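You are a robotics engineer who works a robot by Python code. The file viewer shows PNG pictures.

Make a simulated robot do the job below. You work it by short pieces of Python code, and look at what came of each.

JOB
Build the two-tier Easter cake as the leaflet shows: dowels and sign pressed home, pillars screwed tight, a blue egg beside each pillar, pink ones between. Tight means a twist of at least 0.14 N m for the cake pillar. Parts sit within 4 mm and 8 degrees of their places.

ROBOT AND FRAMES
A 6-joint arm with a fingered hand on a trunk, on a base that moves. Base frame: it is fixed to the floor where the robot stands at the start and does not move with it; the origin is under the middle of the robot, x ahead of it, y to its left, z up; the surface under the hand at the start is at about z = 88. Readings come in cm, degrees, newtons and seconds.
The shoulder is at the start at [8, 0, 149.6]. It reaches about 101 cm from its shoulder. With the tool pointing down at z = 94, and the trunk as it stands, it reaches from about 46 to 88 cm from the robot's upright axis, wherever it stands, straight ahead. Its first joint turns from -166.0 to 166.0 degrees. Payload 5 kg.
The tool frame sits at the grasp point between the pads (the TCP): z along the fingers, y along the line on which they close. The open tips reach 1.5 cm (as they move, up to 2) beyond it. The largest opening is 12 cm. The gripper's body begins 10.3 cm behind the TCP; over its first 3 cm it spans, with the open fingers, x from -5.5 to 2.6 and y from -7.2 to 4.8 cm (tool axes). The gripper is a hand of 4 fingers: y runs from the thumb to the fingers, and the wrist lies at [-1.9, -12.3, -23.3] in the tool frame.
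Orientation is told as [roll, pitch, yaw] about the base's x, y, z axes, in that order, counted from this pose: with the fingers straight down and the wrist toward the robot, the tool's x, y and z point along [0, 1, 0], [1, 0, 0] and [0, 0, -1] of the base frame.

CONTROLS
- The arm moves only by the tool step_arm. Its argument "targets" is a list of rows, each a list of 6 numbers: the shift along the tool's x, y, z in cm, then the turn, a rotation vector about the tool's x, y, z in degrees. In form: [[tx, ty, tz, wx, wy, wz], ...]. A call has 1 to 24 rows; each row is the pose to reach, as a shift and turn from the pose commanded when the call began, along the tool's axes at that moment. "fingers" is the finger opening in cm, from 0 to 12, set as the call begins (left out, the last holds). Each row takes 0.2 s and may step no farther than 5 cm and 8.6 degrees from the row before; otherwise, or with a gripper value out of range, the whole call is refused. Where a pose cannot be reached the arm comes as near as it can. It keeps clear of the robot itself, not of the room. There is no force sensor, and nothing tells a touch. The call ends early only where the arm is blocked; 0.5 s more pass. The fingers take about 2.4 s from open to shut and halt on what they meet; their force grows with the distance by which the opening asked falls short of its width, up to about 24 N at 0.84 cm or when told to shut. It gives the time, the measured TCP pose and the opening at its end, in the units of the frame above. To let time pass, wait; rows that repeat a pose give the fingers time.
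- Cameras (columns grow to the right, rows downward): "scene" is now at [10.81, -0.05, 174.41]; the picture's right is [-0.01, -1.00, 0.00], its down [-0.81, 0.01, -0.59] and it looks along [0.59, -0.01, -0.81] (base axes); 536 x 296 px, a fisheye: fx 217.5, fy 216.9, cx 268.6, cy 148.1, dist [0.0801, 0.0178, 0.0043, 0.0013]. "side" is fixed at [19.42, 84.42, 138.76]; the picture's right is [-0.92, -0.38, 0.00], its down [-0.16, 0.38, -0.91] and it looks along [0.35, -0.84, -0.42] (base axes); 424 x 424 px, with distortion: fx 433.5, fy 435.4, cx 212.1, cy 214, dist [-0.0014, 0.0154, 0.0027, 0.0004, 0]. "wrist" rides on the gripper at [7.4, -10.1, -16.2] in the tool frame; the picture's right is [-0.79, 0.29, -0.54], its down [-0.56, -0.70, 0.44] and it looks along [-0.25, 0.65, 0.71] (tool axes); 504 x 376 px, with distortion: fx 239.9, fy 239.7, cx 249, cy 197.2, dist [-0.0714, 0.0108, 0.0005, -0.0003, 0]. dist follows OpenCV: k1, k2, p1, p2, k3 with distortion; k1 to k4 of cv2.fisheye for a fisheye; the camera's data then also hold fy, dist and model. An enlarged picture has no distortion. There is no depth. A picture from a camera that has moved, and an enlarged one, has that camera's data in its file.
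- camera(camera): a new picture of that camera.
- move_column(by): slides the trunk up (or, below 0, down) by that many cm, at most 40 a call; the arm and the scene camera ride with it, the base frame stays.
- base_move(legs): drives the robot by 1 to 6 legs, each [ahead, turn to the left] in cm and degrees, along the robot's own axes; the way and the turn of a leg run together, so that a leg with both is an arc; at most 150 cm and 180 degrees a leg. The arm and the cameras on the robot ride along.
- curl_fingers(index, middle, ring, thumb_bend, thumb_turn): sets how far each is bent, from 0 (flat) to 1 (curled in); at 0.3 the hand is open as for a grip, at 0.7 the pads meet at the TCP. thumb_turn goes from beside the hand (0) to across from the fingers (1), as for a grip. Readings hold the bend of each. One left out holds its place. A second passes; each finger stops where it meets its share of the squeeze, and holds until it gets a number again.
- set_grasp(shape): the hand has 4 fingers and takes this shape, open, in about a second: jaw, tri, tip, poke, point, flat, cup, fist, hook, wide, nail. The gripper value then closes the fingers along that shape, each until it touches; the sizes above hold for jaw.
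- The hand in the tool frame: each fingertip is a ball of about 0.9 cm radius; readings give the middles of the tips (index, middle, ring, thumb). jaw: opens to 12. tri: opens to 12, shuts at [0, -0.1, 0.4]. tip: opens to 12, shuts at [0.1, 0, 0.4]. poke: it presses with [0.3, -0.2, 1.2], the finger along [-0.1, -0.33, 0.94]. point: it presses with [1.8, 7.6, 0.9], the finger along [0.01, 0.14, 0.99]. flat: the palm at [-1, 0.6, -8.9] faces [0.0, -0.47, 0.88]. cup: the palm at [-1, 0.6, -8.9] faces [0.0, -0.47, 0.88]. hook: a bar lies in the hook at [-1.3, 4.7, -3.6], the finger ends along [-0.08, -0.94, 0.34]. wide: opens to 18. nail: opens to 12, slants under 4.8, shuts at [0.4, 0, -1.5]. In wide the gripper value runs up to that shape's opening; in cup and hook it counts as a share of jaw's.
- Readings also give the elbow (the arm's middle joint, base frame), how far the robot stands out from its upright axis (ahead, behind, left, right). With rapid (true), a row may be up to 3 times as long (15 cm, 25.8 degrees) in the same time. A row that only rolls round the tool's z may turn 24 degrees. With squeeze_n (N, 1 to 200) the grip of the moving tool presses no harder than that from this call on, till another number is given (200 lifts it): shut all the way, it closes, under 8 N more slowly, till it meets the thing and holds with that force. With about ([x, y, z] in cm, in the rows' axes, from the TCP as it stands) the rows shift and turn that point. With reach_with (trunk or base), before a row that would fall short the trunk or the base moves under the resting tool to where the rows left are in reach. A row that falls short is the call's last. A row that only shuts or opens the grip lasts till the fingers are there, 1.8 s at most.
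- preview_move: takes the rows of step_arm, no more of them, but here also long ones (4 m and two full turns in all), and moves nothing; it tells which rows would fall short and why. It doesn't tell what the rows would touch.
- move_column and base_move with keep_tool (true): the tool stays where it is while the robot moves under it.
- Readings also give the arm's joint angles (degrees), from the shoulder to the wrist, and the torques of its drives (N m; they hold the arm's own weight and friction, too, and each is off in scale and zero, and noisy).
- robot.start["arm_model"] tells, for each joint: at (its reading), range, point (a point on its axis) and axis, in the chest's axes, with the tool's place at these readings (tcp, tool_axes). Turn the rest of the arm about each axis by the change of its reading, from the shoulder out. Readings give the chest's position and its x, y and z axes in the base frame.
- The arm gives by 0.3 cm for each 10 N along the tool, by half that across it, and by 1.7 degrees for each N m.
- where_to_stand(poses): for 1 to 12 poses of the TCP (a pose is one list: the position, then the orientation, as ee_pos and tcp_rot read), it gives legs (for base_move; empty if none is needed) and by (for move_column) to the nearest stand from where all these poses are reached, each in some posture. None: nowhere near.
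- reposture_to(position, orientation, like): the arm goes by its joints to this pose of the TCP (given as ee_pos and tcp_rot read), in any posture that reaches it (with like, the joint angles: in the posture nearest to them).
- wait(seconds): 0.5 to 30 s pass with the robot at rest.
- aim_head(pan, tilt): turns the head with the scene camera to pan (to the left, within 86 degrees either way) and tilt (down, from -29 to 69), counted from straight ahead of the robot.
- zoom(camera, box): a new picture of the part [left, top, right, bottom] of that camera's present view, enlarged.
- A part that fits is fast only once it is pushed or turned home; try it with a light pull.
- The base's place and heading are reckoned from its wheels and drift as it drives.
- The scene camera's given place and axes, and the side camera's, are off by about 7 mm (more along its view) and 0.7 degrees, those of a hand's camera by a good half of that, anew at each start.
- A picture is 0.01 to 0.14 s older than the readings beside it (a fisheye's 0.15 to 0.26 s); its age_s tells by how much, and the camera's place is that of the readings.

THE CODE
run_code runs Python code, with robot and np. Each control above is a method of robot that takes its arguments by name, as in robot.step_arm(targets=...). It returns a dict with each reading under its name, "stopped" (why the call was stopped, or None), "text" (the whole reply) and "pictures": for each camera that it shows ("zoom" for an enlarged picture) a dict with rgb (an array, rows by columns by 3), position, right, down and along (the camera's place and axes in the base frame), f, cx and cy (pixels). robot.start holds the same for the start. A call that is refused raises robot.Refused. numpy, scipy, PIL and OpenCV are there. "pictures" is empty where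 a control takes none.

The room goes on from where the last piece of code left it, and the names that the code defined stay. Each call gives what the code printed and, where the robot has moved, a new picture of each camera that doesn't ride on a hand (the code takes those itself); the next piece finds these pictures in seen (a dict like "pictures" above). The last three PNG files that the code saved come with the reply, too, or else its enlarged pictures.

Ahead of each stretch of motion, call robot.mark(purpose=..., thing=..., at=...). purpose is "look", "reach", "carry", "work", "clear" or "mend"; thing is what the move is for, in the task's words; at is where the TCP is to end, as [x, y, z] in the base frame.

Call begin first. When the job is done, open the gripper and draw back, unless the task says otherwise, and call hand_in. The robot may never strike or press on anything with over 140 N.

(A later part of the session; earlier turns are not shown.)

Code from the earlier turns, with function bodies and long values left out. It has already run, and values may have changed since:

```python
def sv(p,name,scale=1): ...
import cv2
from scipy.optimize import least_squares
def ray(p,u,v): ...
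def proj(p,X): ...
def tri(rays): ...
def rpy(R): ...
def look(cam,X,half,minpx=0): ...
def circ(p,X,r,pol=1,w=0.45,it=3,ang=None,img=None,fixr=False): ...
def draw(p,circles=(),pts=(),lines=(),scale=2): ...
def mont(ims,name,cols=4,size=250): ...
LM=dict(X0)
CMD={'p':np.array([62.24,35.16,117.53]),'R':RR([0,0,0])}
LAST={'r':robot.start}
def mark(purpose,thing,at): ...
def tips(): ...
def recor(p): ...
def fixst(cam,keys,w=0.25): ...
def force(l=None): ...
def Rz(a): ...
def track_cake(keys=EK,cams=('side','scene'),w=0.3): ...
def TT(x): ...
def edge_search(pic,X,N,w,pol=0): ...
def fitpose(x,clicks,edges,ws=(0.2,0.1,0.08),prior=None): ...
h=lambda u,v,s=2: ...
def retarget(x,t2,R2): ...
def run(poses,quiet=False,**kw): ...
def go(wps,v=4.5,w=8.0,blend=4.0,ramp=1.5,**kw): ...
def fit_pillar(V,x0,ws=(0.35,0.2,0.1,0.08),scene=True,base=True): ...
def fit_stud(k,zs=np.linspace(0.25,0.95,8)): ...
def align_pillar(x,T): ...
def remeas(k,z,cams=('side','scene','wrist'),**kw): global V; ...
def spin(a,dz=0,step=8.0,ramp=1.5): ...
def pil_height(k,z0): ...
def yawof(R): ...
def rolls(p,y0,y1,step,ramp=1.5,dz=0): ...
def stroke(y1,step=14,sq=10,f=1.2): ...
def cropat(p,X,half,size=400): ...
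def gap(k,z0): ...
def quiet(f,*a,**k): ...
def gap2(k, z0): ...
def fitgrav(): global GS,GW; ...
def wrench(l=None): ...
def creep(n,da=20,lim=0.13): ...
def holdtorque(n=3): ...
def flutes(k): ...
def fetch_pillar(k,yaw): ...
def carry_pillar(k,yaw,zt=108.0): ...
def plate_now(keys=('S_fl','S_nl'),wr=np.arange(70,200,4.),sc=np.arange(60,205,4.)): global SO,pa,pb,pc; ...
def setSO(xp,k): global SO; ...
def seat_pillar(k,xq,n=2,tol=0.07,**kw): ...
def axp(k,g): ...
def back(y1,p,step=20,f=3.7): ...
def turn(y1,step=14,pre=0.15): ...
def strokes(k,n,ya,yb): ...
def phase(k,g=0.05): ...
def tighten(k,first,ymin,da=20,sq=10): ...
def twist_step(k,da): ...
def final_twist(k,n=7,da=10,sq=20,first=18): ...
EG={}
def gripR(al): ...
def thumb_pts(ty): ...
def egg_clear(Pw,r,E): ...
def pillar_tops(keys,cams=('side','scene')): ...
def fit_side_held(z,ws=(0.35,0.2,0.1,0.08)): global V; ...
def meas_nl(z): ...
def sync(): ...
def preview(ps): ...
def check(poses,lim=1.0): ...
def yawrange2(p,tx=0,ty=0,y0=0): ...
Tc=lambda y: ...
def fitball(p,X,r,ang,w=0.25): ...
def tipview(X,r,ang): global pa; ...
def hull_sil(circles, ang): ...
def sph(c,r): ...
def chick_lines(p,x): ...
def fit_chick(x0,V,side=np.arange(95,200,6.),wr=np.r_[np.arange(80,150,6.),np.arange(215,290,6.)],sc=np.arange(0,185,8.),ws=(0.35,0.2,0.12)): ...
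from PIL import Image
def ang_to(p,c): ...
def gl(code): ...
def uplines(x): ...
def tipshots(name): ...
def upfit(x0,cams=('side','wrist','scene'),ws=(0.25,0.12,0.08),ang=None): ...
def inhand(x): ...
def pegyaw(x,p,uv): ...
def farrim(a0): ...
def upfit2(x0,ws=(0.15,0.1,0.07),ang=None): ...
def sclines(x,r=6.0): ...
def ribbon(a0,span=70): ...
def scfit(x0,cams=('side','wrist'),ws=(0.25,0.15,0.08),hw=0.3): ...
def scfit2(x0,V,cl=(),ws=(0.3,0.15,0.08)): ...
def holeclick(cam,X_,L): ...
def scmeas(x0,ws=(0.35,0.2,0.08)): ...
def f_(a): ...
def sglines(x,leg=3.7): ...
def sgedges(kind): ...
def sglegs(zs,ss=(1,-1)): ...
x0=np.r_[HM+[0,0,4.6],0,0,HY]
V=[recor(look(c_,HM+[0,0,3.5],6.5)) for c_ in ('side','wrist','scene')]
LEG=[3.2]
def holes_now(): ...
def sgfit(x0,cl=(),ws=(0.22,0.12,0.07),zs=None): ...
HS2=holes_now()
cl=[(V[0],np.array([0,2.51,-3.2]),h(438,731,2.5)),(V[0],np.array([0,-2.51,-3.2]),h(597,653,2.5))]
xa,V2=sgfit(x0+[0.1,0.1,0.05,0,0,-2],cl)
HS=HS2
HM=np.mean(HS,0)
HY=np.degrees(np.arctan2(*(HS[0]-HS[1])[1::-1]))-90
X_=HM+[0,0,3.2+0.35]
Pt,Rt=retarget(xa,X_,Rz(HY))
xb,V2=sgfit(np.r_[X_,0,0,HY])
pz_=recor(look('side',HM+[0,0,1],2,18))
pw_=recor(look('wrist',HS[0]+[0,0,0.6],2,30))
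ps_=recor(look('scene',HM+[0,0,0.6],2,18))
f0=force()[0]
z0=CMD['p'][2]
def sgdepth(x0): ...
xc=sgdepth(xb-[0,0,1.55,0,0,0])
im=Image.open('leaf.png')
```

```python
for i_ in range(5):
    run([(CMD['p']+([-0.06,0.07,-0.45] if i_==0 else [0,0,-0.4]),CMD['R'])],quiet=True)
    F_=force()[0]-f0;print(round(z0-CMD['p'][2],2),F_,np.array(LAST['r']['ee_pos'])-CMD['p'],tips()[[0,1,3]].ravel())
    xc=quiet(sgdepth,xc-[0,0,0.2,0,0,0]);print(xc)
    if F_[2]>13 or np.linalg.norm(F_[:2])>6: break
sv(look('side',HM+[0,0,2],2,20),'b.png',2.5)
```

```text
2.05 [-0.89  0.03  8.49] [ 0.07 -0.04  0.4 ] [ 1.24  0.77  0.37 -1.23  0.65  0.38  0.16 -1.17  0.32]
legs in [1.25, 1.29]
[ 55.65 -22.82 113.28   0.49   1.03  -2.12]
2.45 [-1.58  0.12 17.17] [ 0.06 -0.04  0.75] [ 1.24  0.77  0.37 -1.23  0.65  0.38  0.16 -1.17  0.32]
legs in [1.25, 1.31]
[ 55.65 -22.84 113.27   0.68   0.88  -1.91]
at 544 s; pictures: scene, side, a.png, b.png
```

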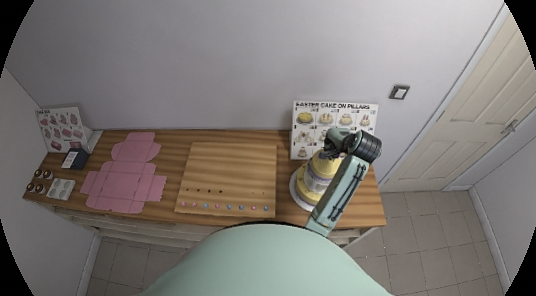

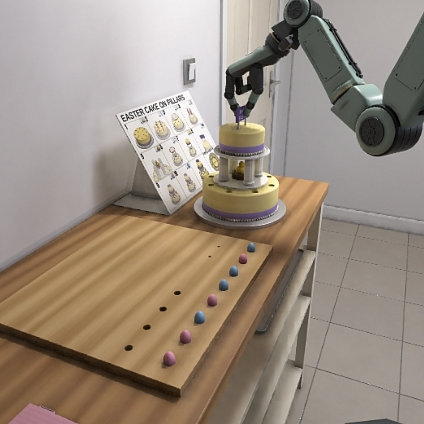

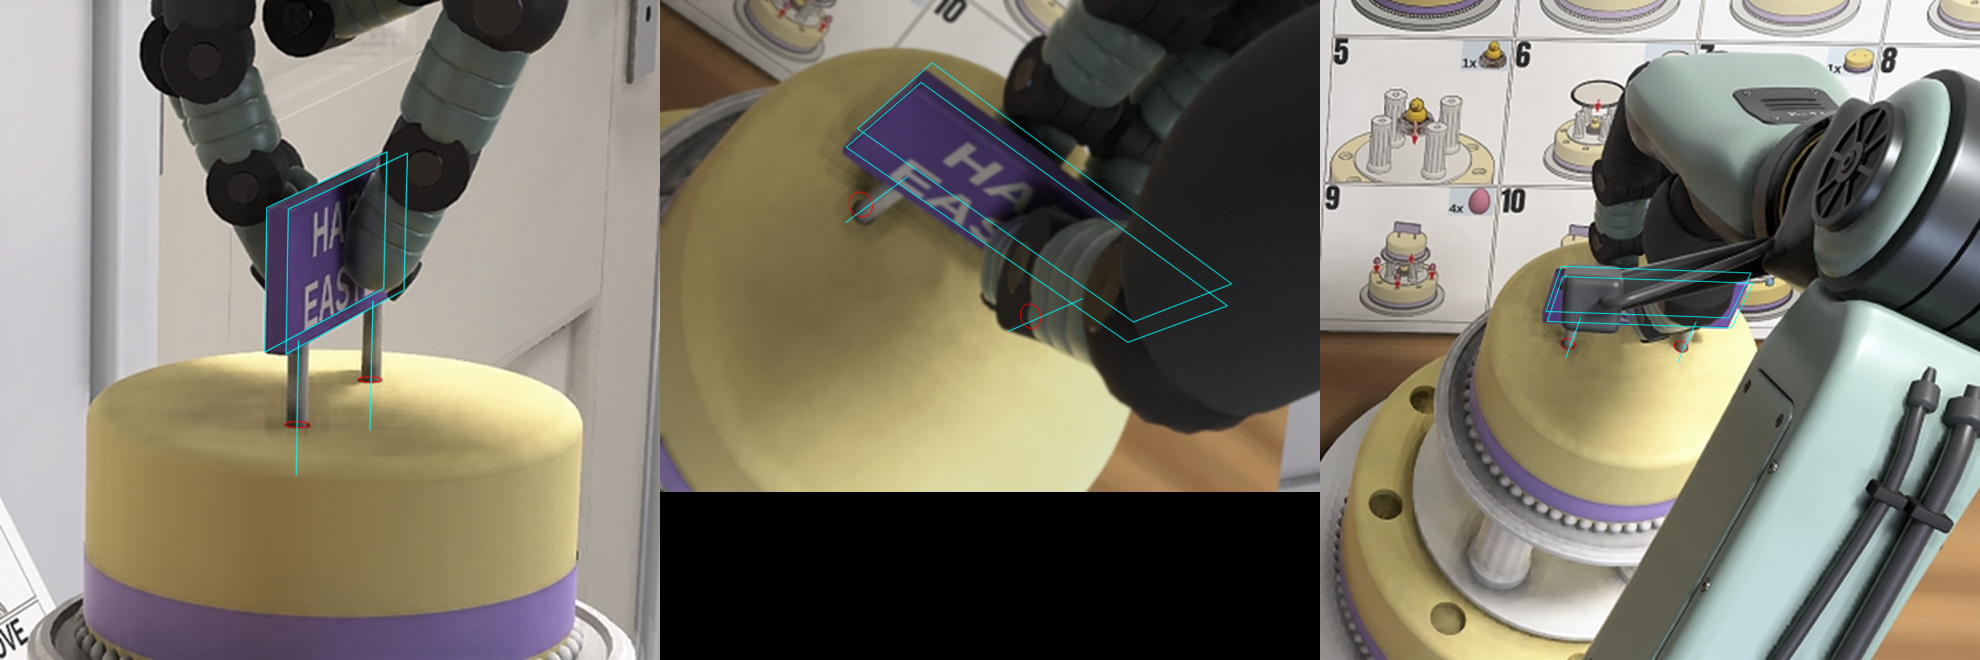

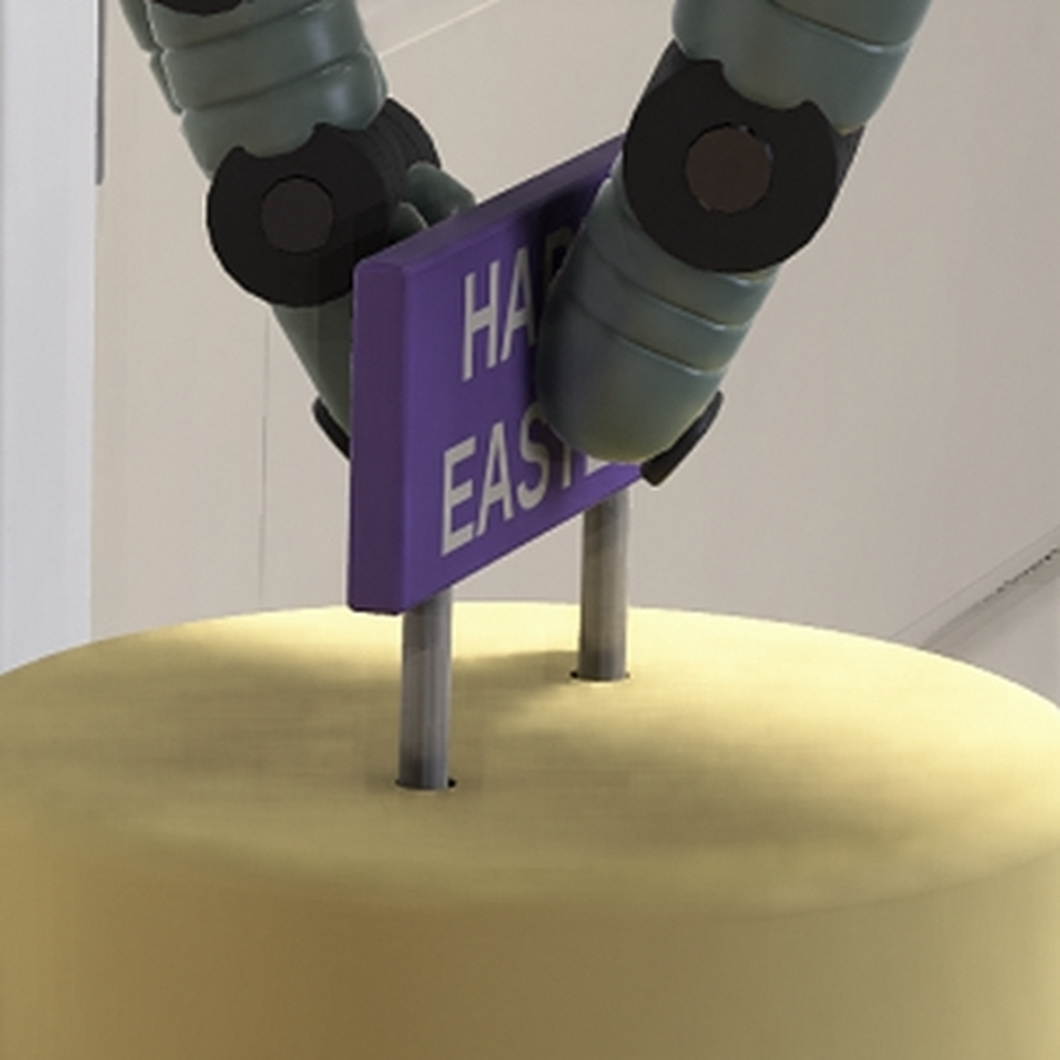

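```python
pS=V2[2]
Lp=lambda y_,z_:np.array([71.3+(z_-88)*(86-71.3)/26,y_,z_])
ims_=[]
for c_,X_ in (('scene',Lp(-15.5,93.5)),('wrist',Lp(-15.5,93.5)),('wrist',Lp(-26,93.5)),('side',Lp(-15.5,93.5)),('side',Lp(-26,93.5))):
    p=look(c_,X_,3.5,{'scene':24,'wrist':25,'side':22}[c_])
    if p is not None: ims_.append(p['rgb'])
mont(ims_,'a.png',3,660)
for n_ in ('l1','l2','l3'): print(Image.open(n_+'.png').size)
Image.open('l3.png').save('b.png');Image.open('l2.png').save('c.png')
```

```text
(1072, 1072)
(1072, 1072)
(1072, 1072)
at 544 s; pictures: a.png, b.png, c.png
```

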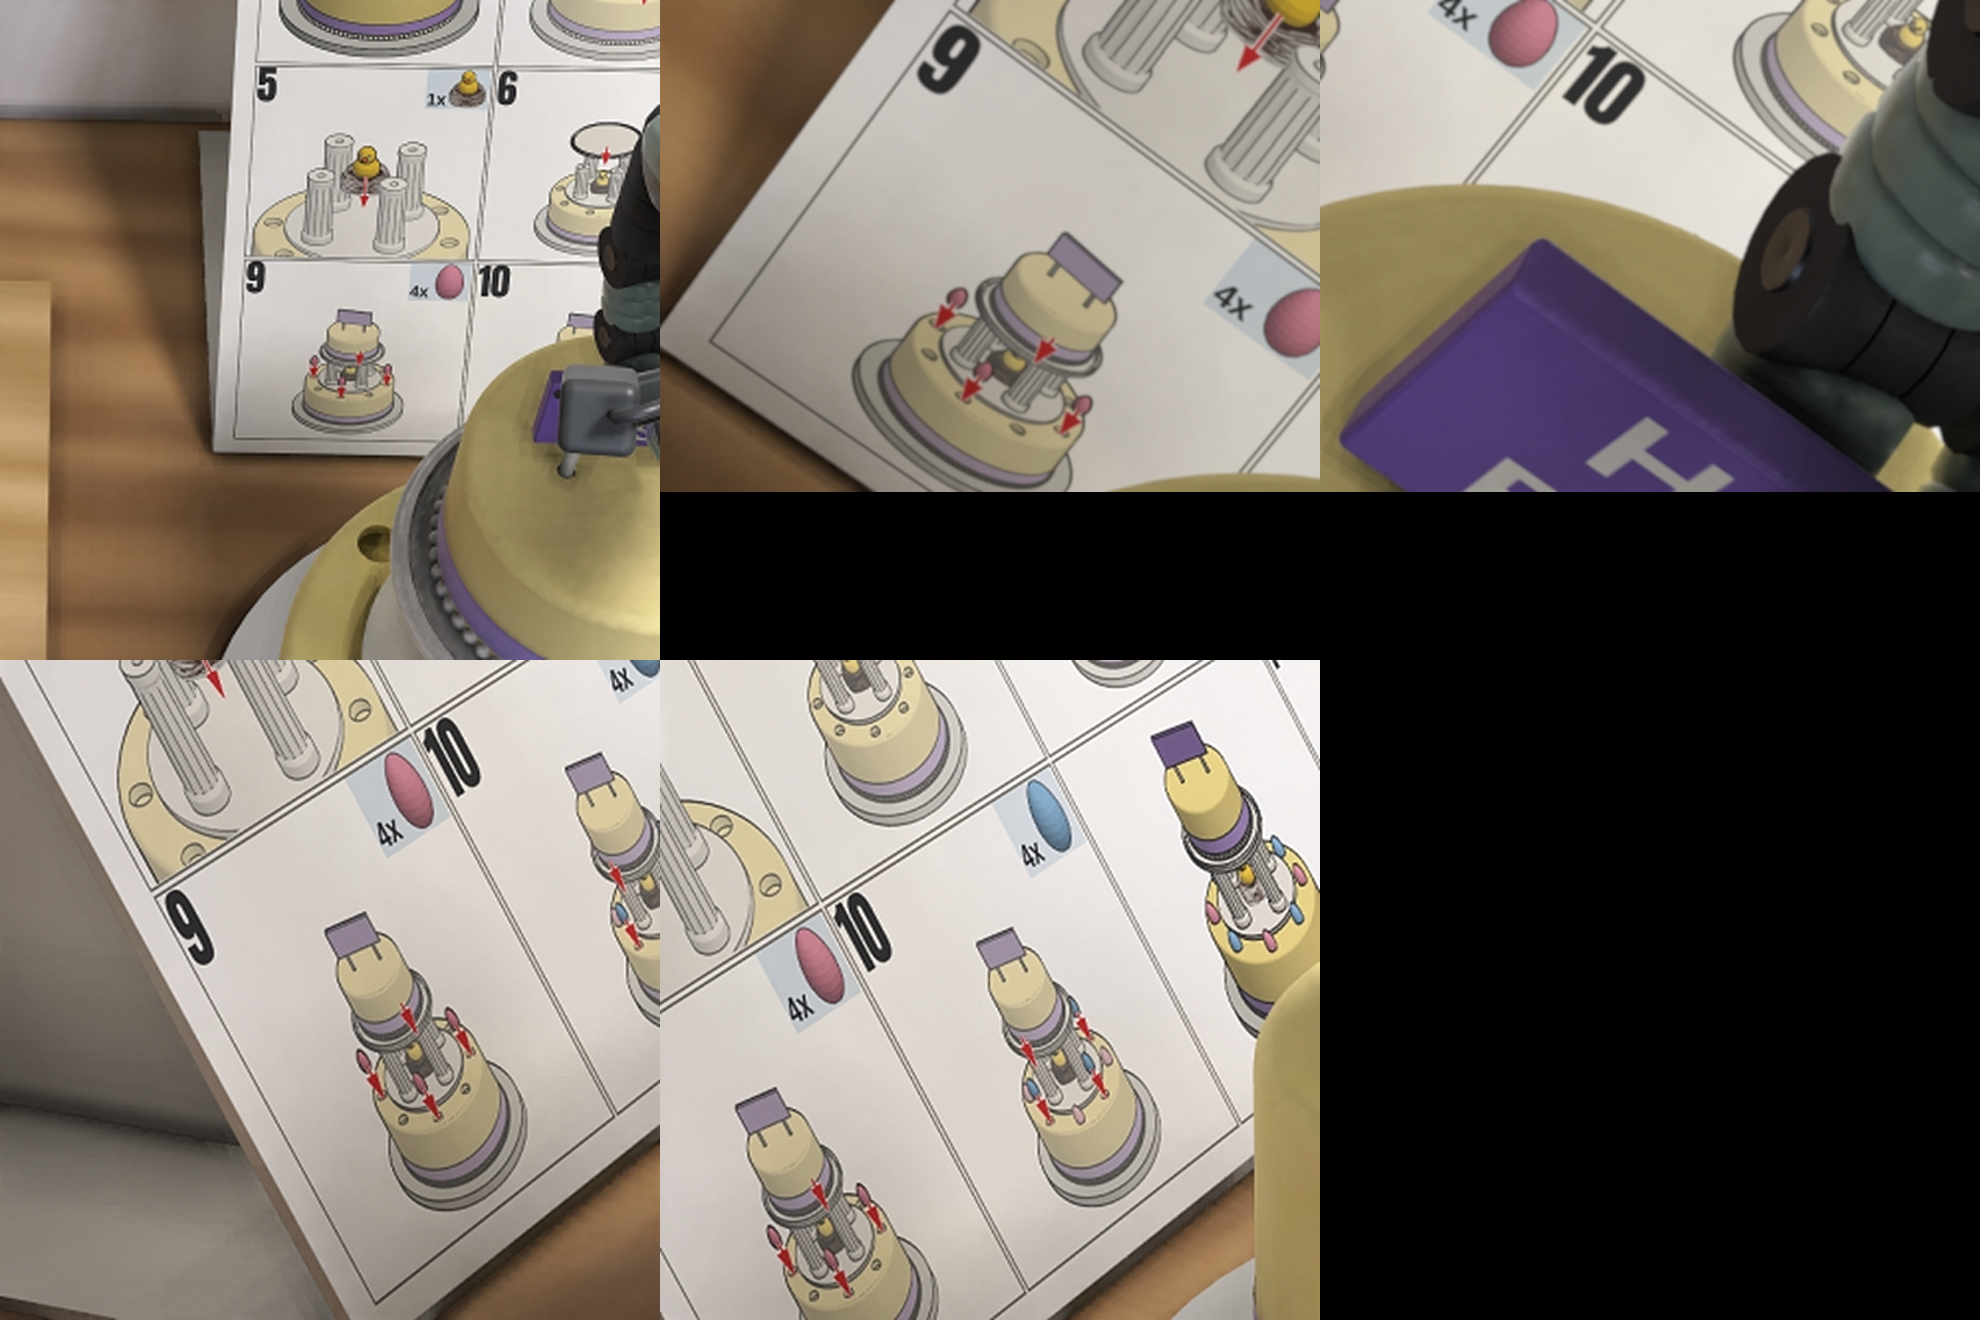

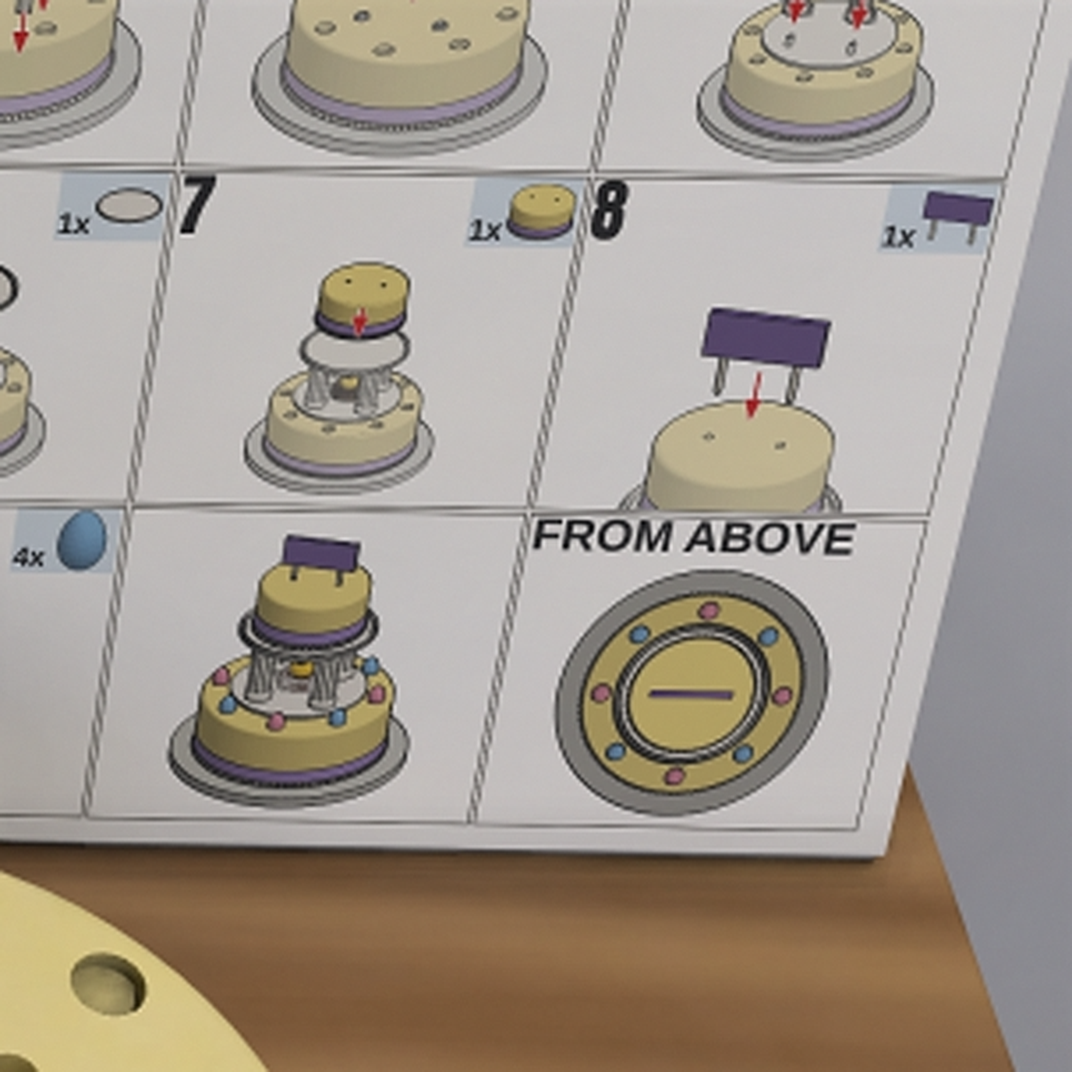

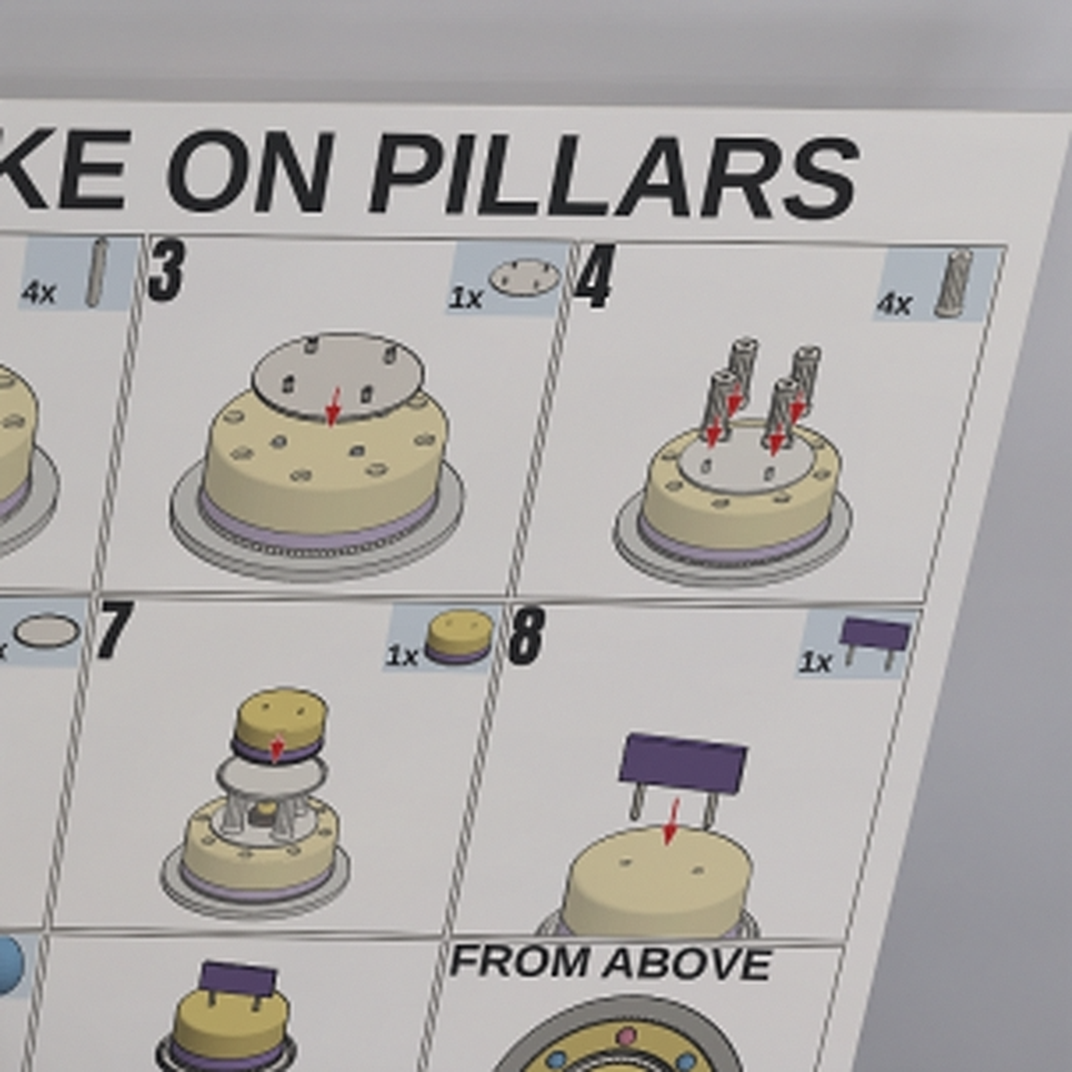

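```python
pp_=look('side',Lp(-26,93.5),3.5,22)
s_=pp_['rgb'].shape[1]/660
def onleaf(p,u,v):
    o,d=ray(p,u,v);n=np.array([26,0,-14.7]);return o+d*((Lp(0,88)-o)@n)/(d@n)
Xf=onleaf(pp_,(1183-660)*s_,(755-660)*s_);X10=onleaf(pp_,(1005-660)*s_,(958-660)*s_);print(Xf,X10)
ev=np.array([14.7,0,26])/np.hypot(14.7,26)
def rect(c_,X_,half,m_):
    p=look(c_,X_,1.5,m_);g=np.linspace(-half,half,600);U_,W_=np.meshgrid(g,g)
    P_=X_+U_[...,None]*np.array([0,-1.,0])-W_[...,None]*ev;uv=proj(p,P_.reshape(-1,3)).reshape(600,600,2).astype(np.float32)
    return cv2.remap(p['rgb'],uv[...,0],uv[...,1],cv2.INTER_CUBIC)
X8=Xf+[0,-9.8,0]+ev*4.9
mont([rect('side',Xf,1.5,14),rect('side',X10,1.5,14),rect('side',X8,2.6,20)],'a.png',3,600)
```

```text
[ 75.26 -37.71  95.01] [ 74.6  -27.29  93.84]
at 544 s; pictures: a.png
```

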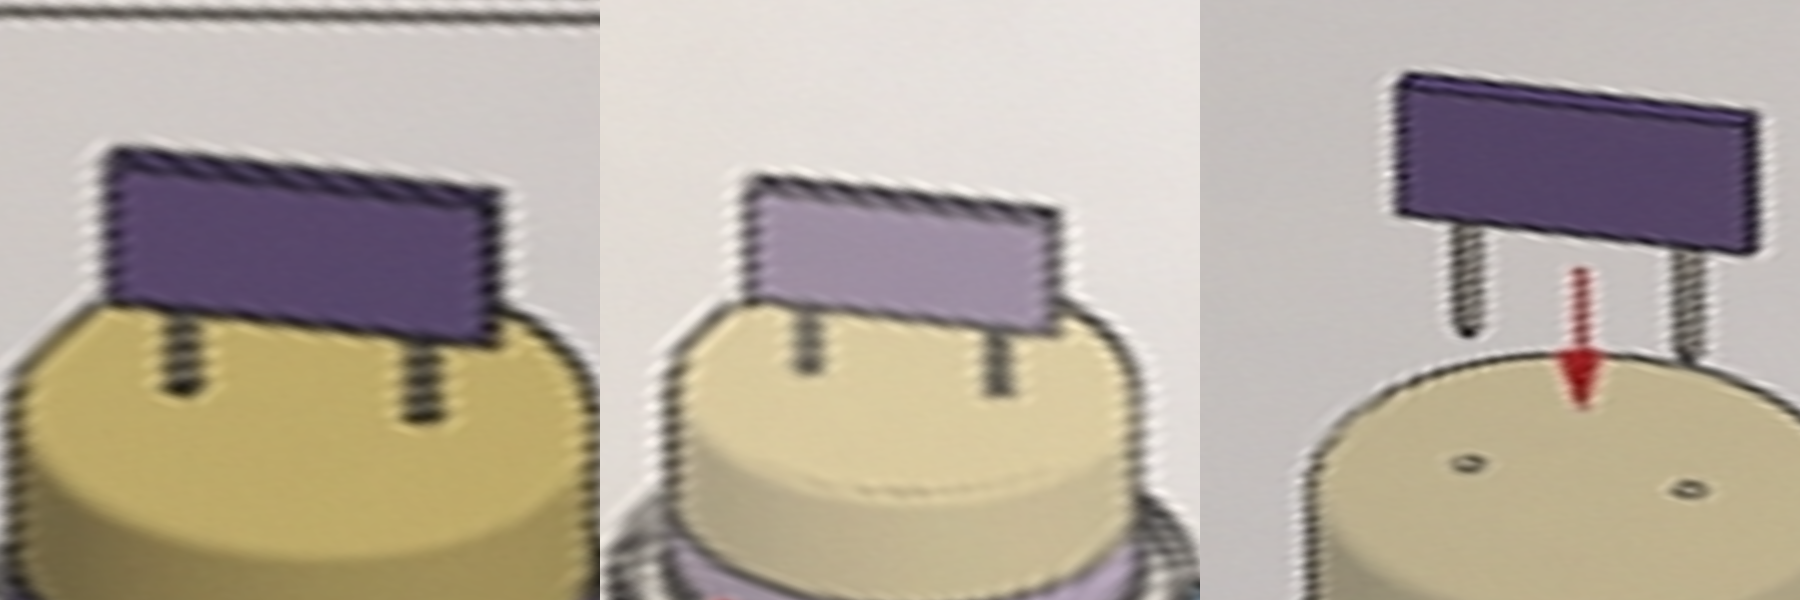

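```python
run([(CMD['p']+[0,0,-0.3],CMD['R']),(CMD['p']+[0,0,-0.55],CMD['R'])],quiet=True,squeeze_n=22)
F_=force()[0]-f0;dz=LAST['r']['ee_pos'][2]-CMD['p'][2];print(round(z0-CMD['p'][2],2),F_,dz,tips()[[0,1,3]].ravel())
pA=recor(look('side',HM+[0,0,0],2,30));xc=quiet(sgdepth,xc)
up_=dz-0.11+0.05
go([(CMD['p']+[0,0,up_],None,0.5)],quiet=True)
F_=force()[0]-f0;print('neutral',F_,LAST['r']['ee_pos'][2]-CMD['p'][2])
for i_ in range(3):
    if F_[2]<-2.5: break
    run([(CMD['p']+[0,0,0.13],CMD['R'])],quiet=True)
    F_=force()[0]-f0;print('pull',F_,LAST['r']['ee_pos'][2]-CMD['p'][2])
pB=recor(look('side',HM+[0,0,0],2,30));xd=quiet(sgdepth,xc)
mont([pA['rgb'],pB['rgb']],'b.png',2,900)
```

```text
3.0 [-0.95  0.6  26.54] 1.1390738091609194 [ 1.1   0.73  0.42 -1.23  0.65  0.38  0.02 -1.2   0.29]
legs in [1.22, 1.26]
neutral [ 1.02 -0.03  5.36] 0.27000000000001023
pull [ 1.29 -0.51  1.92] 0.1600000000000108
pull [ 0.28 -0.94  0.8 ] 0.04000000000000625
pull [ 0.92 -0.94 -2.23] -0.07999999999998408
legs in [1.19, 1.21]
at 547 s; pictures: scene, side, a.png, b.png
```

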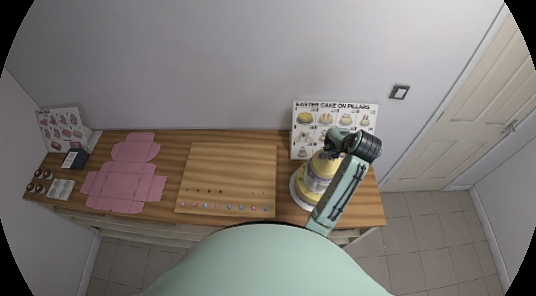

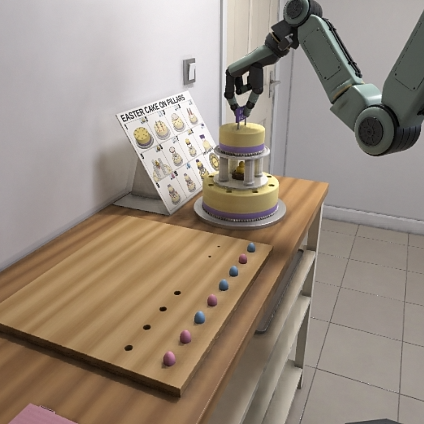

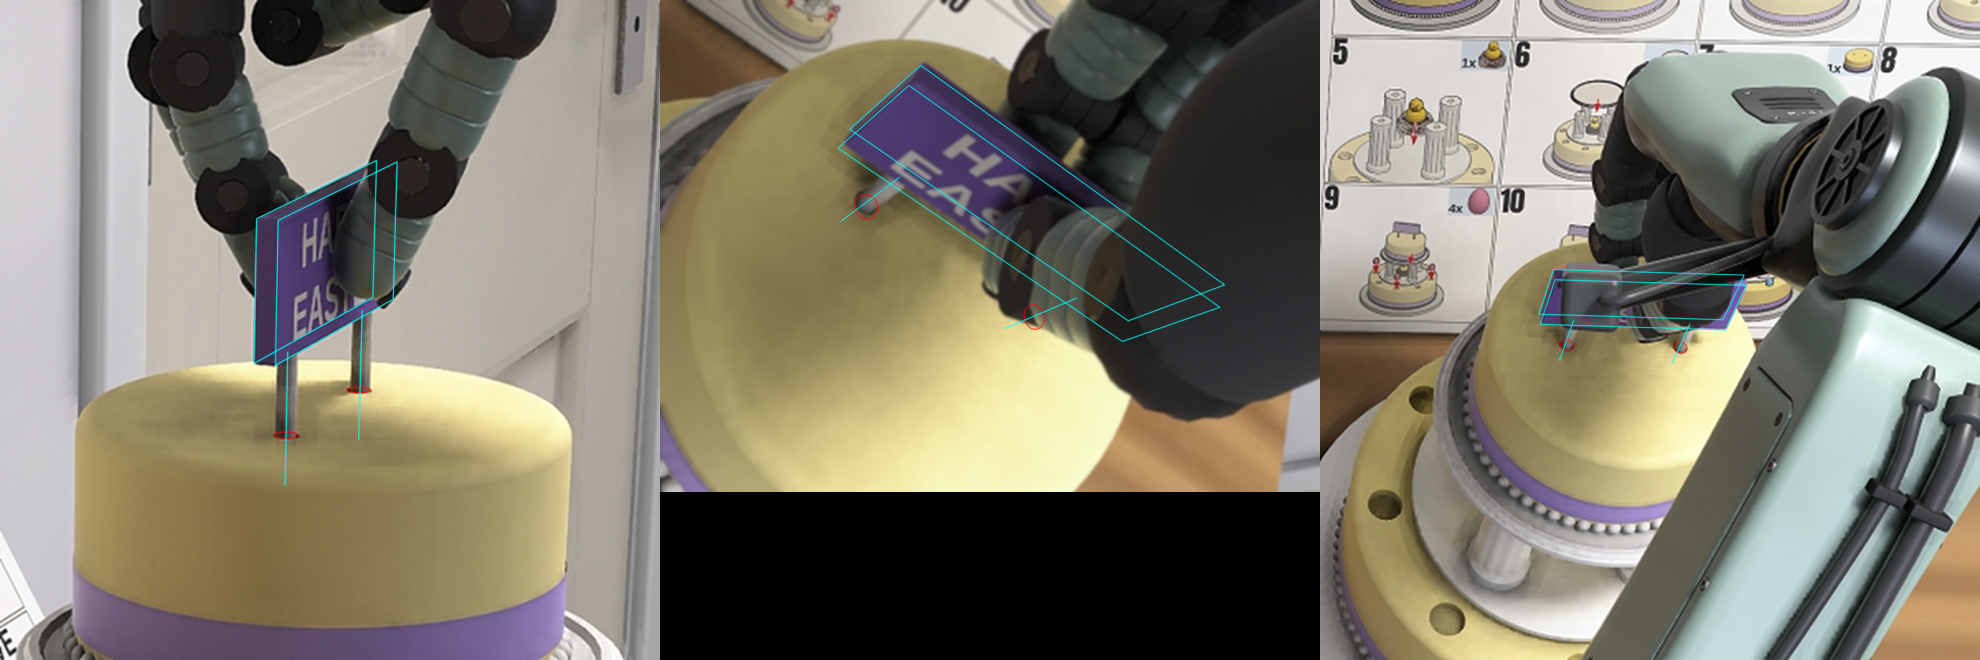

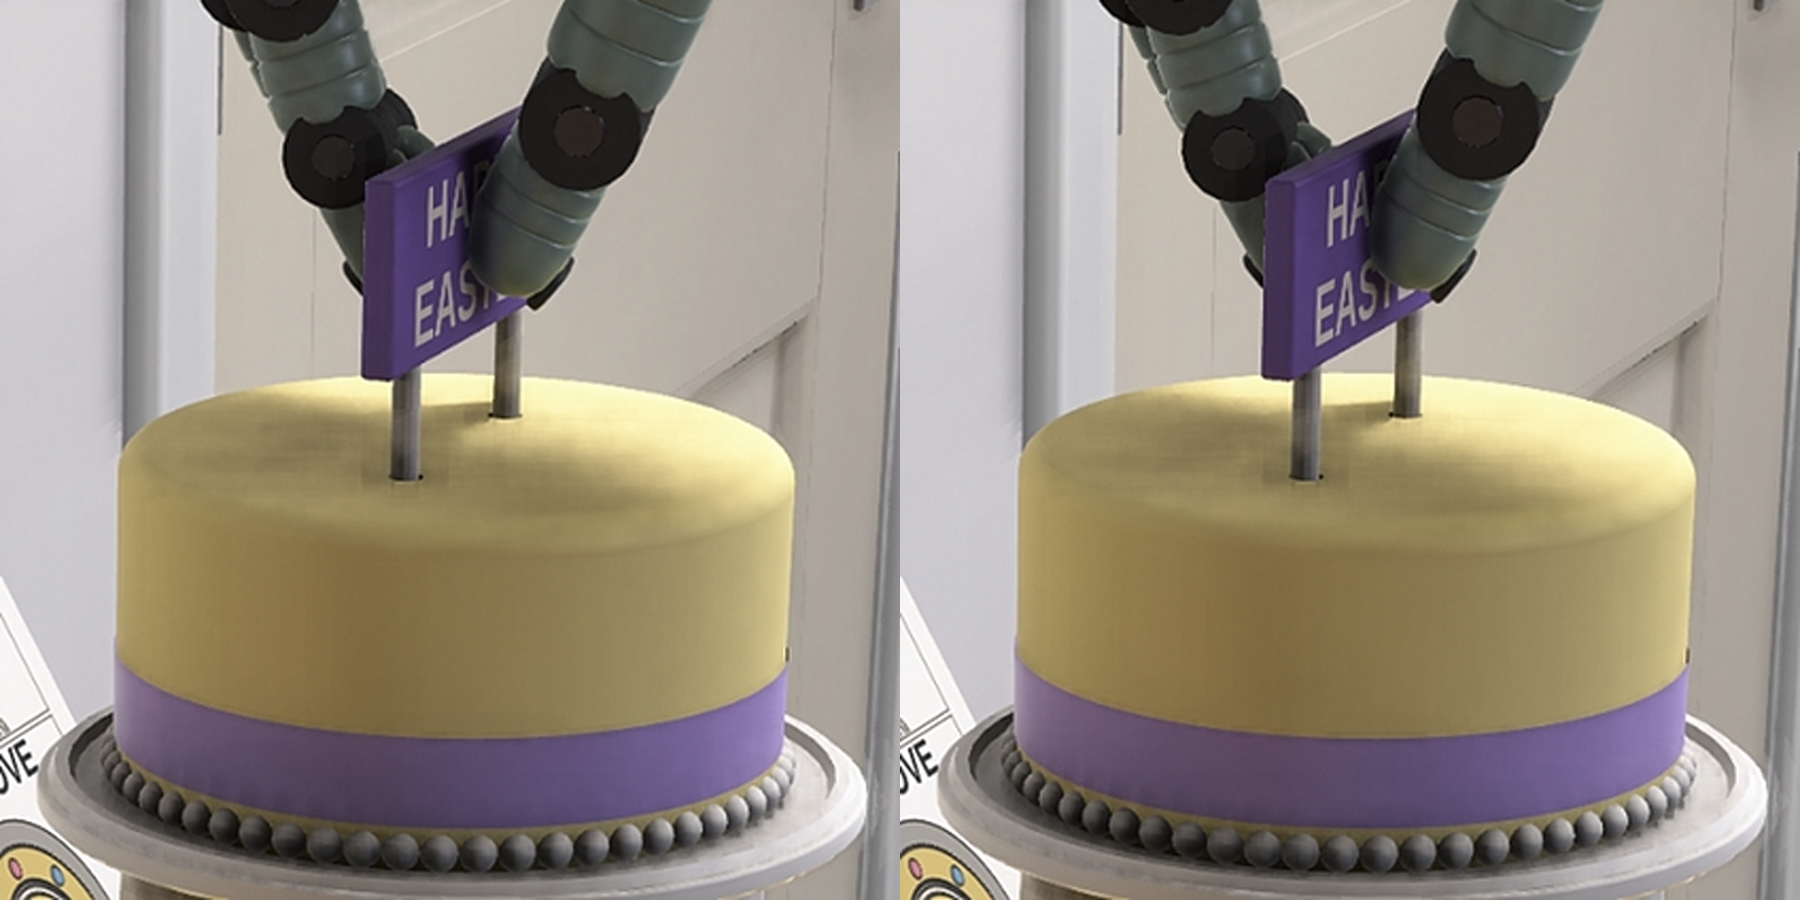

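```python
print(EG)
fixst('scene',['T1','T2','T3','T4','E_l','E_nl','E_n'])
E0=[np.array([45.49-0.152*i_,39.11-5.39*i_,90.2]) for i_ in range(8)]
PE=[[recor(look('side',X_,2,16)),recor(look('scene',X_,2,14))] for X_ in E0]
mont([cropat(p[0],X_,2,400) for p,X_ in zip(PE,E0)]+[cropat(p[1],X_,2,400) for p,X_ in zip(PE,E0)],'a.png',4,400)
mont([cropat(recor(look('side',LM[k_],2,16)),LM[k_],1.6,450) for k_ in ('E_l','E_nl','E_fl')]+[cropat(recor(look('scene',LM[k_],2,14)),LM[k_],1.6,450) for k_ in ('E_l','E_nl','E_n')],'b.png',3,450)
```

```text
{'p1': array([45.49, 39.11, 90.17]), 'p2': array([45.3 , 33.78, 90.19]), 'b1': array([45.17, 28.34, 90.22]), 'p3': array([45.03, 22.95, 90.24])}
scene station ['T1', 'T2', 'T4', 'E_l', 'E_nl'] [ 0.02 -0.01 -0.04  0.02 -0.01  0.03] maxres 0.026
at 547 s; pictures: a.png, b.png
```

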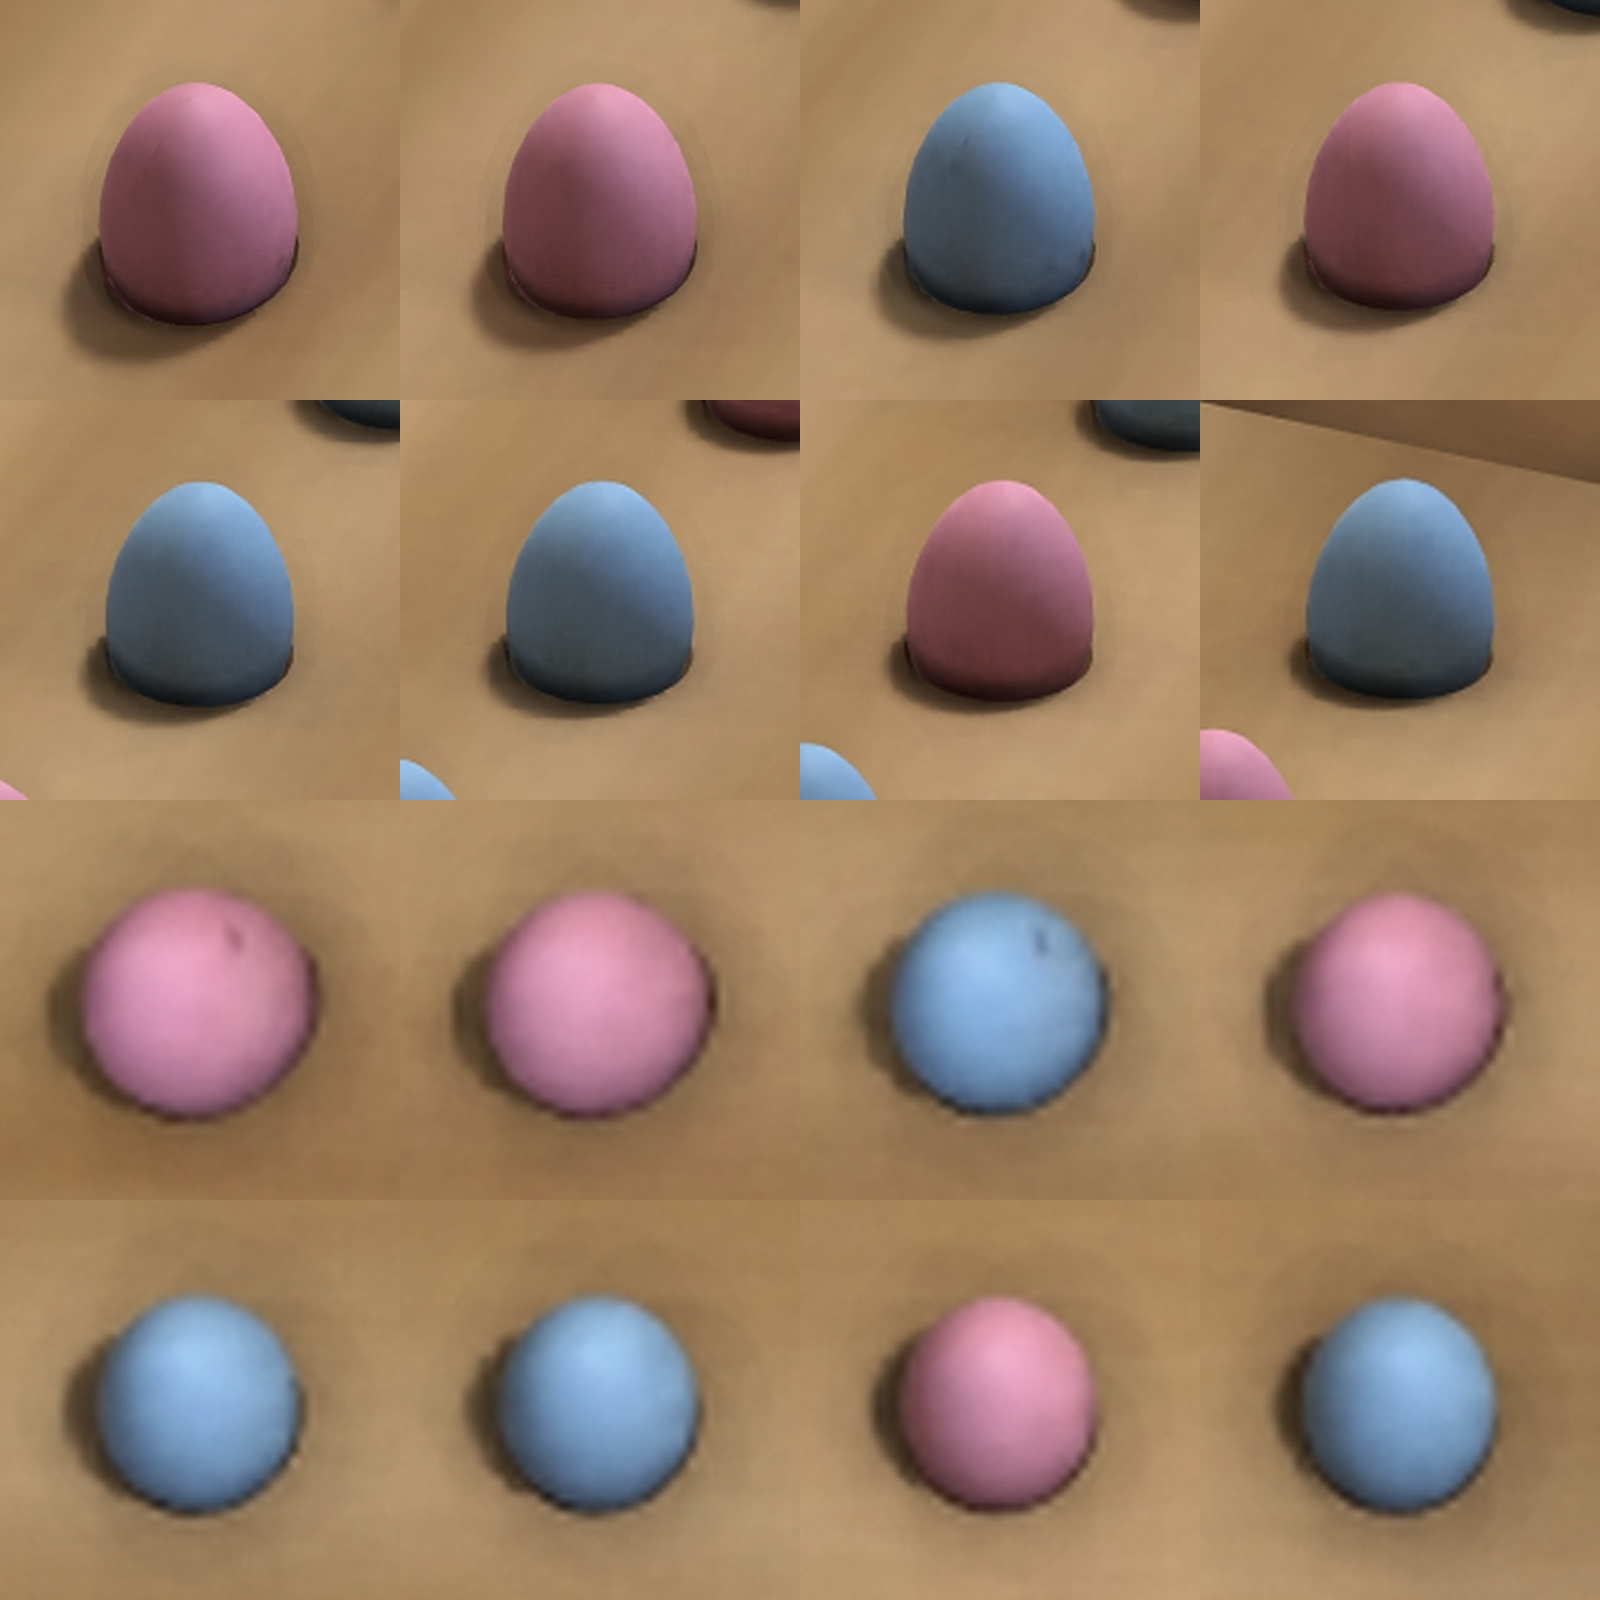

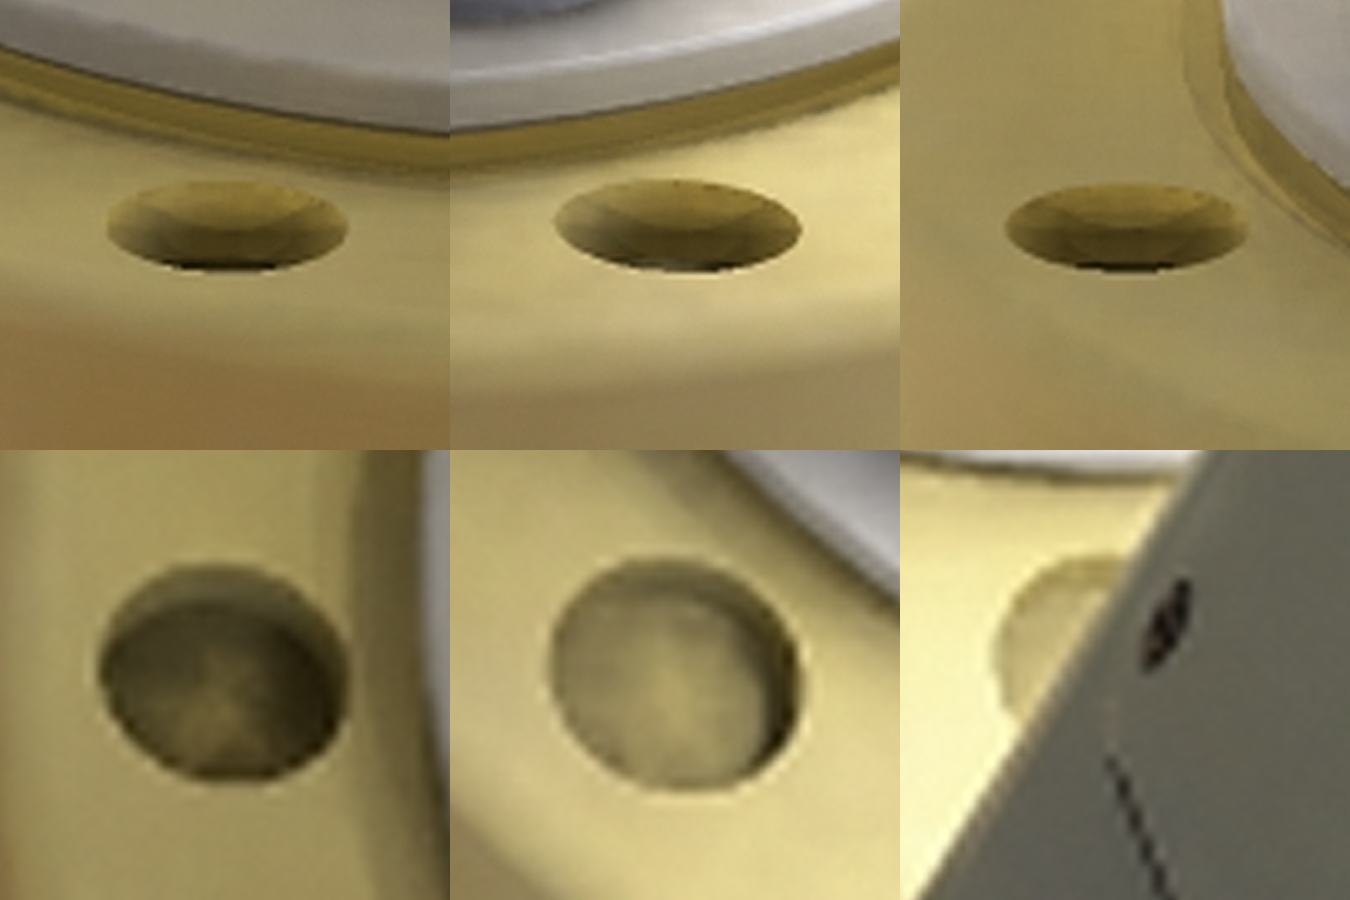

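```python
def eggprof(R_,c_,k_,zb=None):
    u=np.sin(np.radians(np.arange(-88,89,4.)));pr=[((0,0),c_*a,R_*np.sqrt(1-a*a)*(1-k_*a)) for a in u]
    return pr if zb is None else [q for q in pr if q[1]>=zb]
EP=np.array([0.9,1.25,0.15]);EC=np.array([X_+[0,0,0.05] for X_ in E0])
for it_,w_ in enumerate((0.25,0.12,0.07)):
    obs=[]
    for i_ in range(8):
        for p,an in ((PE[i_][0],np.arange(175,366,6.)),(PE[i_][1],np.arange(200,341,10.))):
            L,N=hull_sil(eggprof(*EP),an)(p,EC[i_],np.eye(3));U_,n_,sc_,ok=edge_search(p,EC[i_]+L,N,w_)
            obs.append((i_,p,L[ok,2]/EP[1],np.arctan2(L[ok,1],L[ok,0]),U_[ok],n_[ok],sc_[ok]))
    def f_(a):
        r=[]
        for i_,p,u,th,U_,n_,sc_ in obs:
            rr=a[0]*np.sqrt(1-u*u)*(1-a[2]*u);X_=np.stack([a[4+2*i_]+rr*np.cos(th),a[5+2*i_]+rr*np.sin(th),a[3]+a[1]*u],1)
            r.append(((proj(p,X_)-U_)*n_).sum(1)/sc_)
        return np.concatenate(r)
    s_=least_squares(f_,np.r_[EP,EC[0,2],EC[:,:2].ravel()],loss='cauchy',f_scale=0.02)
    EP=s_.x[:3];EC=np.c_[s_.x[4:].reshape(8,2),np.full(8,s_.x[3])];print(EP,s_.x[3],np.median(np.abs(s_.fun)))
print(EC)
def eggline(p,x,pr=None):
    t,R=TT(x);L,_=hull_sil(pr or eggprof(*EP),np.arange(0,361,6.))(p,t,R);return t+L@R.T
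def cropdraw(p,X_,half,size=450,lines=(),circles=()):
    q_=dict(p);sc_=3;im=draw(p,lines=lines,circles=circles,scale=sc_);c=(proj(p,X_)+.5)*sc_-.5;hp=sc_*p['f']*half/np.linalg.norm(X_-p['position'])
    Mx=np.array([[size/(2*hp),0,size/2-c[0]*size/(2*hp)],[0,size/(2*hp),size/2-c[1]*size/(2*hp)]])
    return cv2.warpAffine(im,Mx,(size,size),flags=cv2.INTER_LINEAR)
mont([cropdraw(PE[i_][j_],EC[i_],2,450,[eggline(PE[i_][j_],np.r_[EC[i_],0,0,0])],[(np.r_[EC[i_,:2],89.62],0.9)]) for j_ in (0,1) for i_ in (0,1,4,7)],'a.png',4,450)
```

```text
[0.91 1.27 0.15] 90.24778185406383 0.00465943498980625
[0.91 1.28 0.15] 90.23206315798816 0.004037326678456359
[0.92 1.3  0.14] 90.2154639416777 0.004120098823182355
[[45.48 39.19 90.22]
 [45.31 33.8  90.22]
 [45.18 28.39 90.22]
 [45.02 23.   90.22]
 [44.87 17.59 90.22]
 [44.72 12.2  90.22]
 [44.57  6.79 90.22]
 [44.42  1.4  90.22]]
at 547 s; pictures: a.png
```

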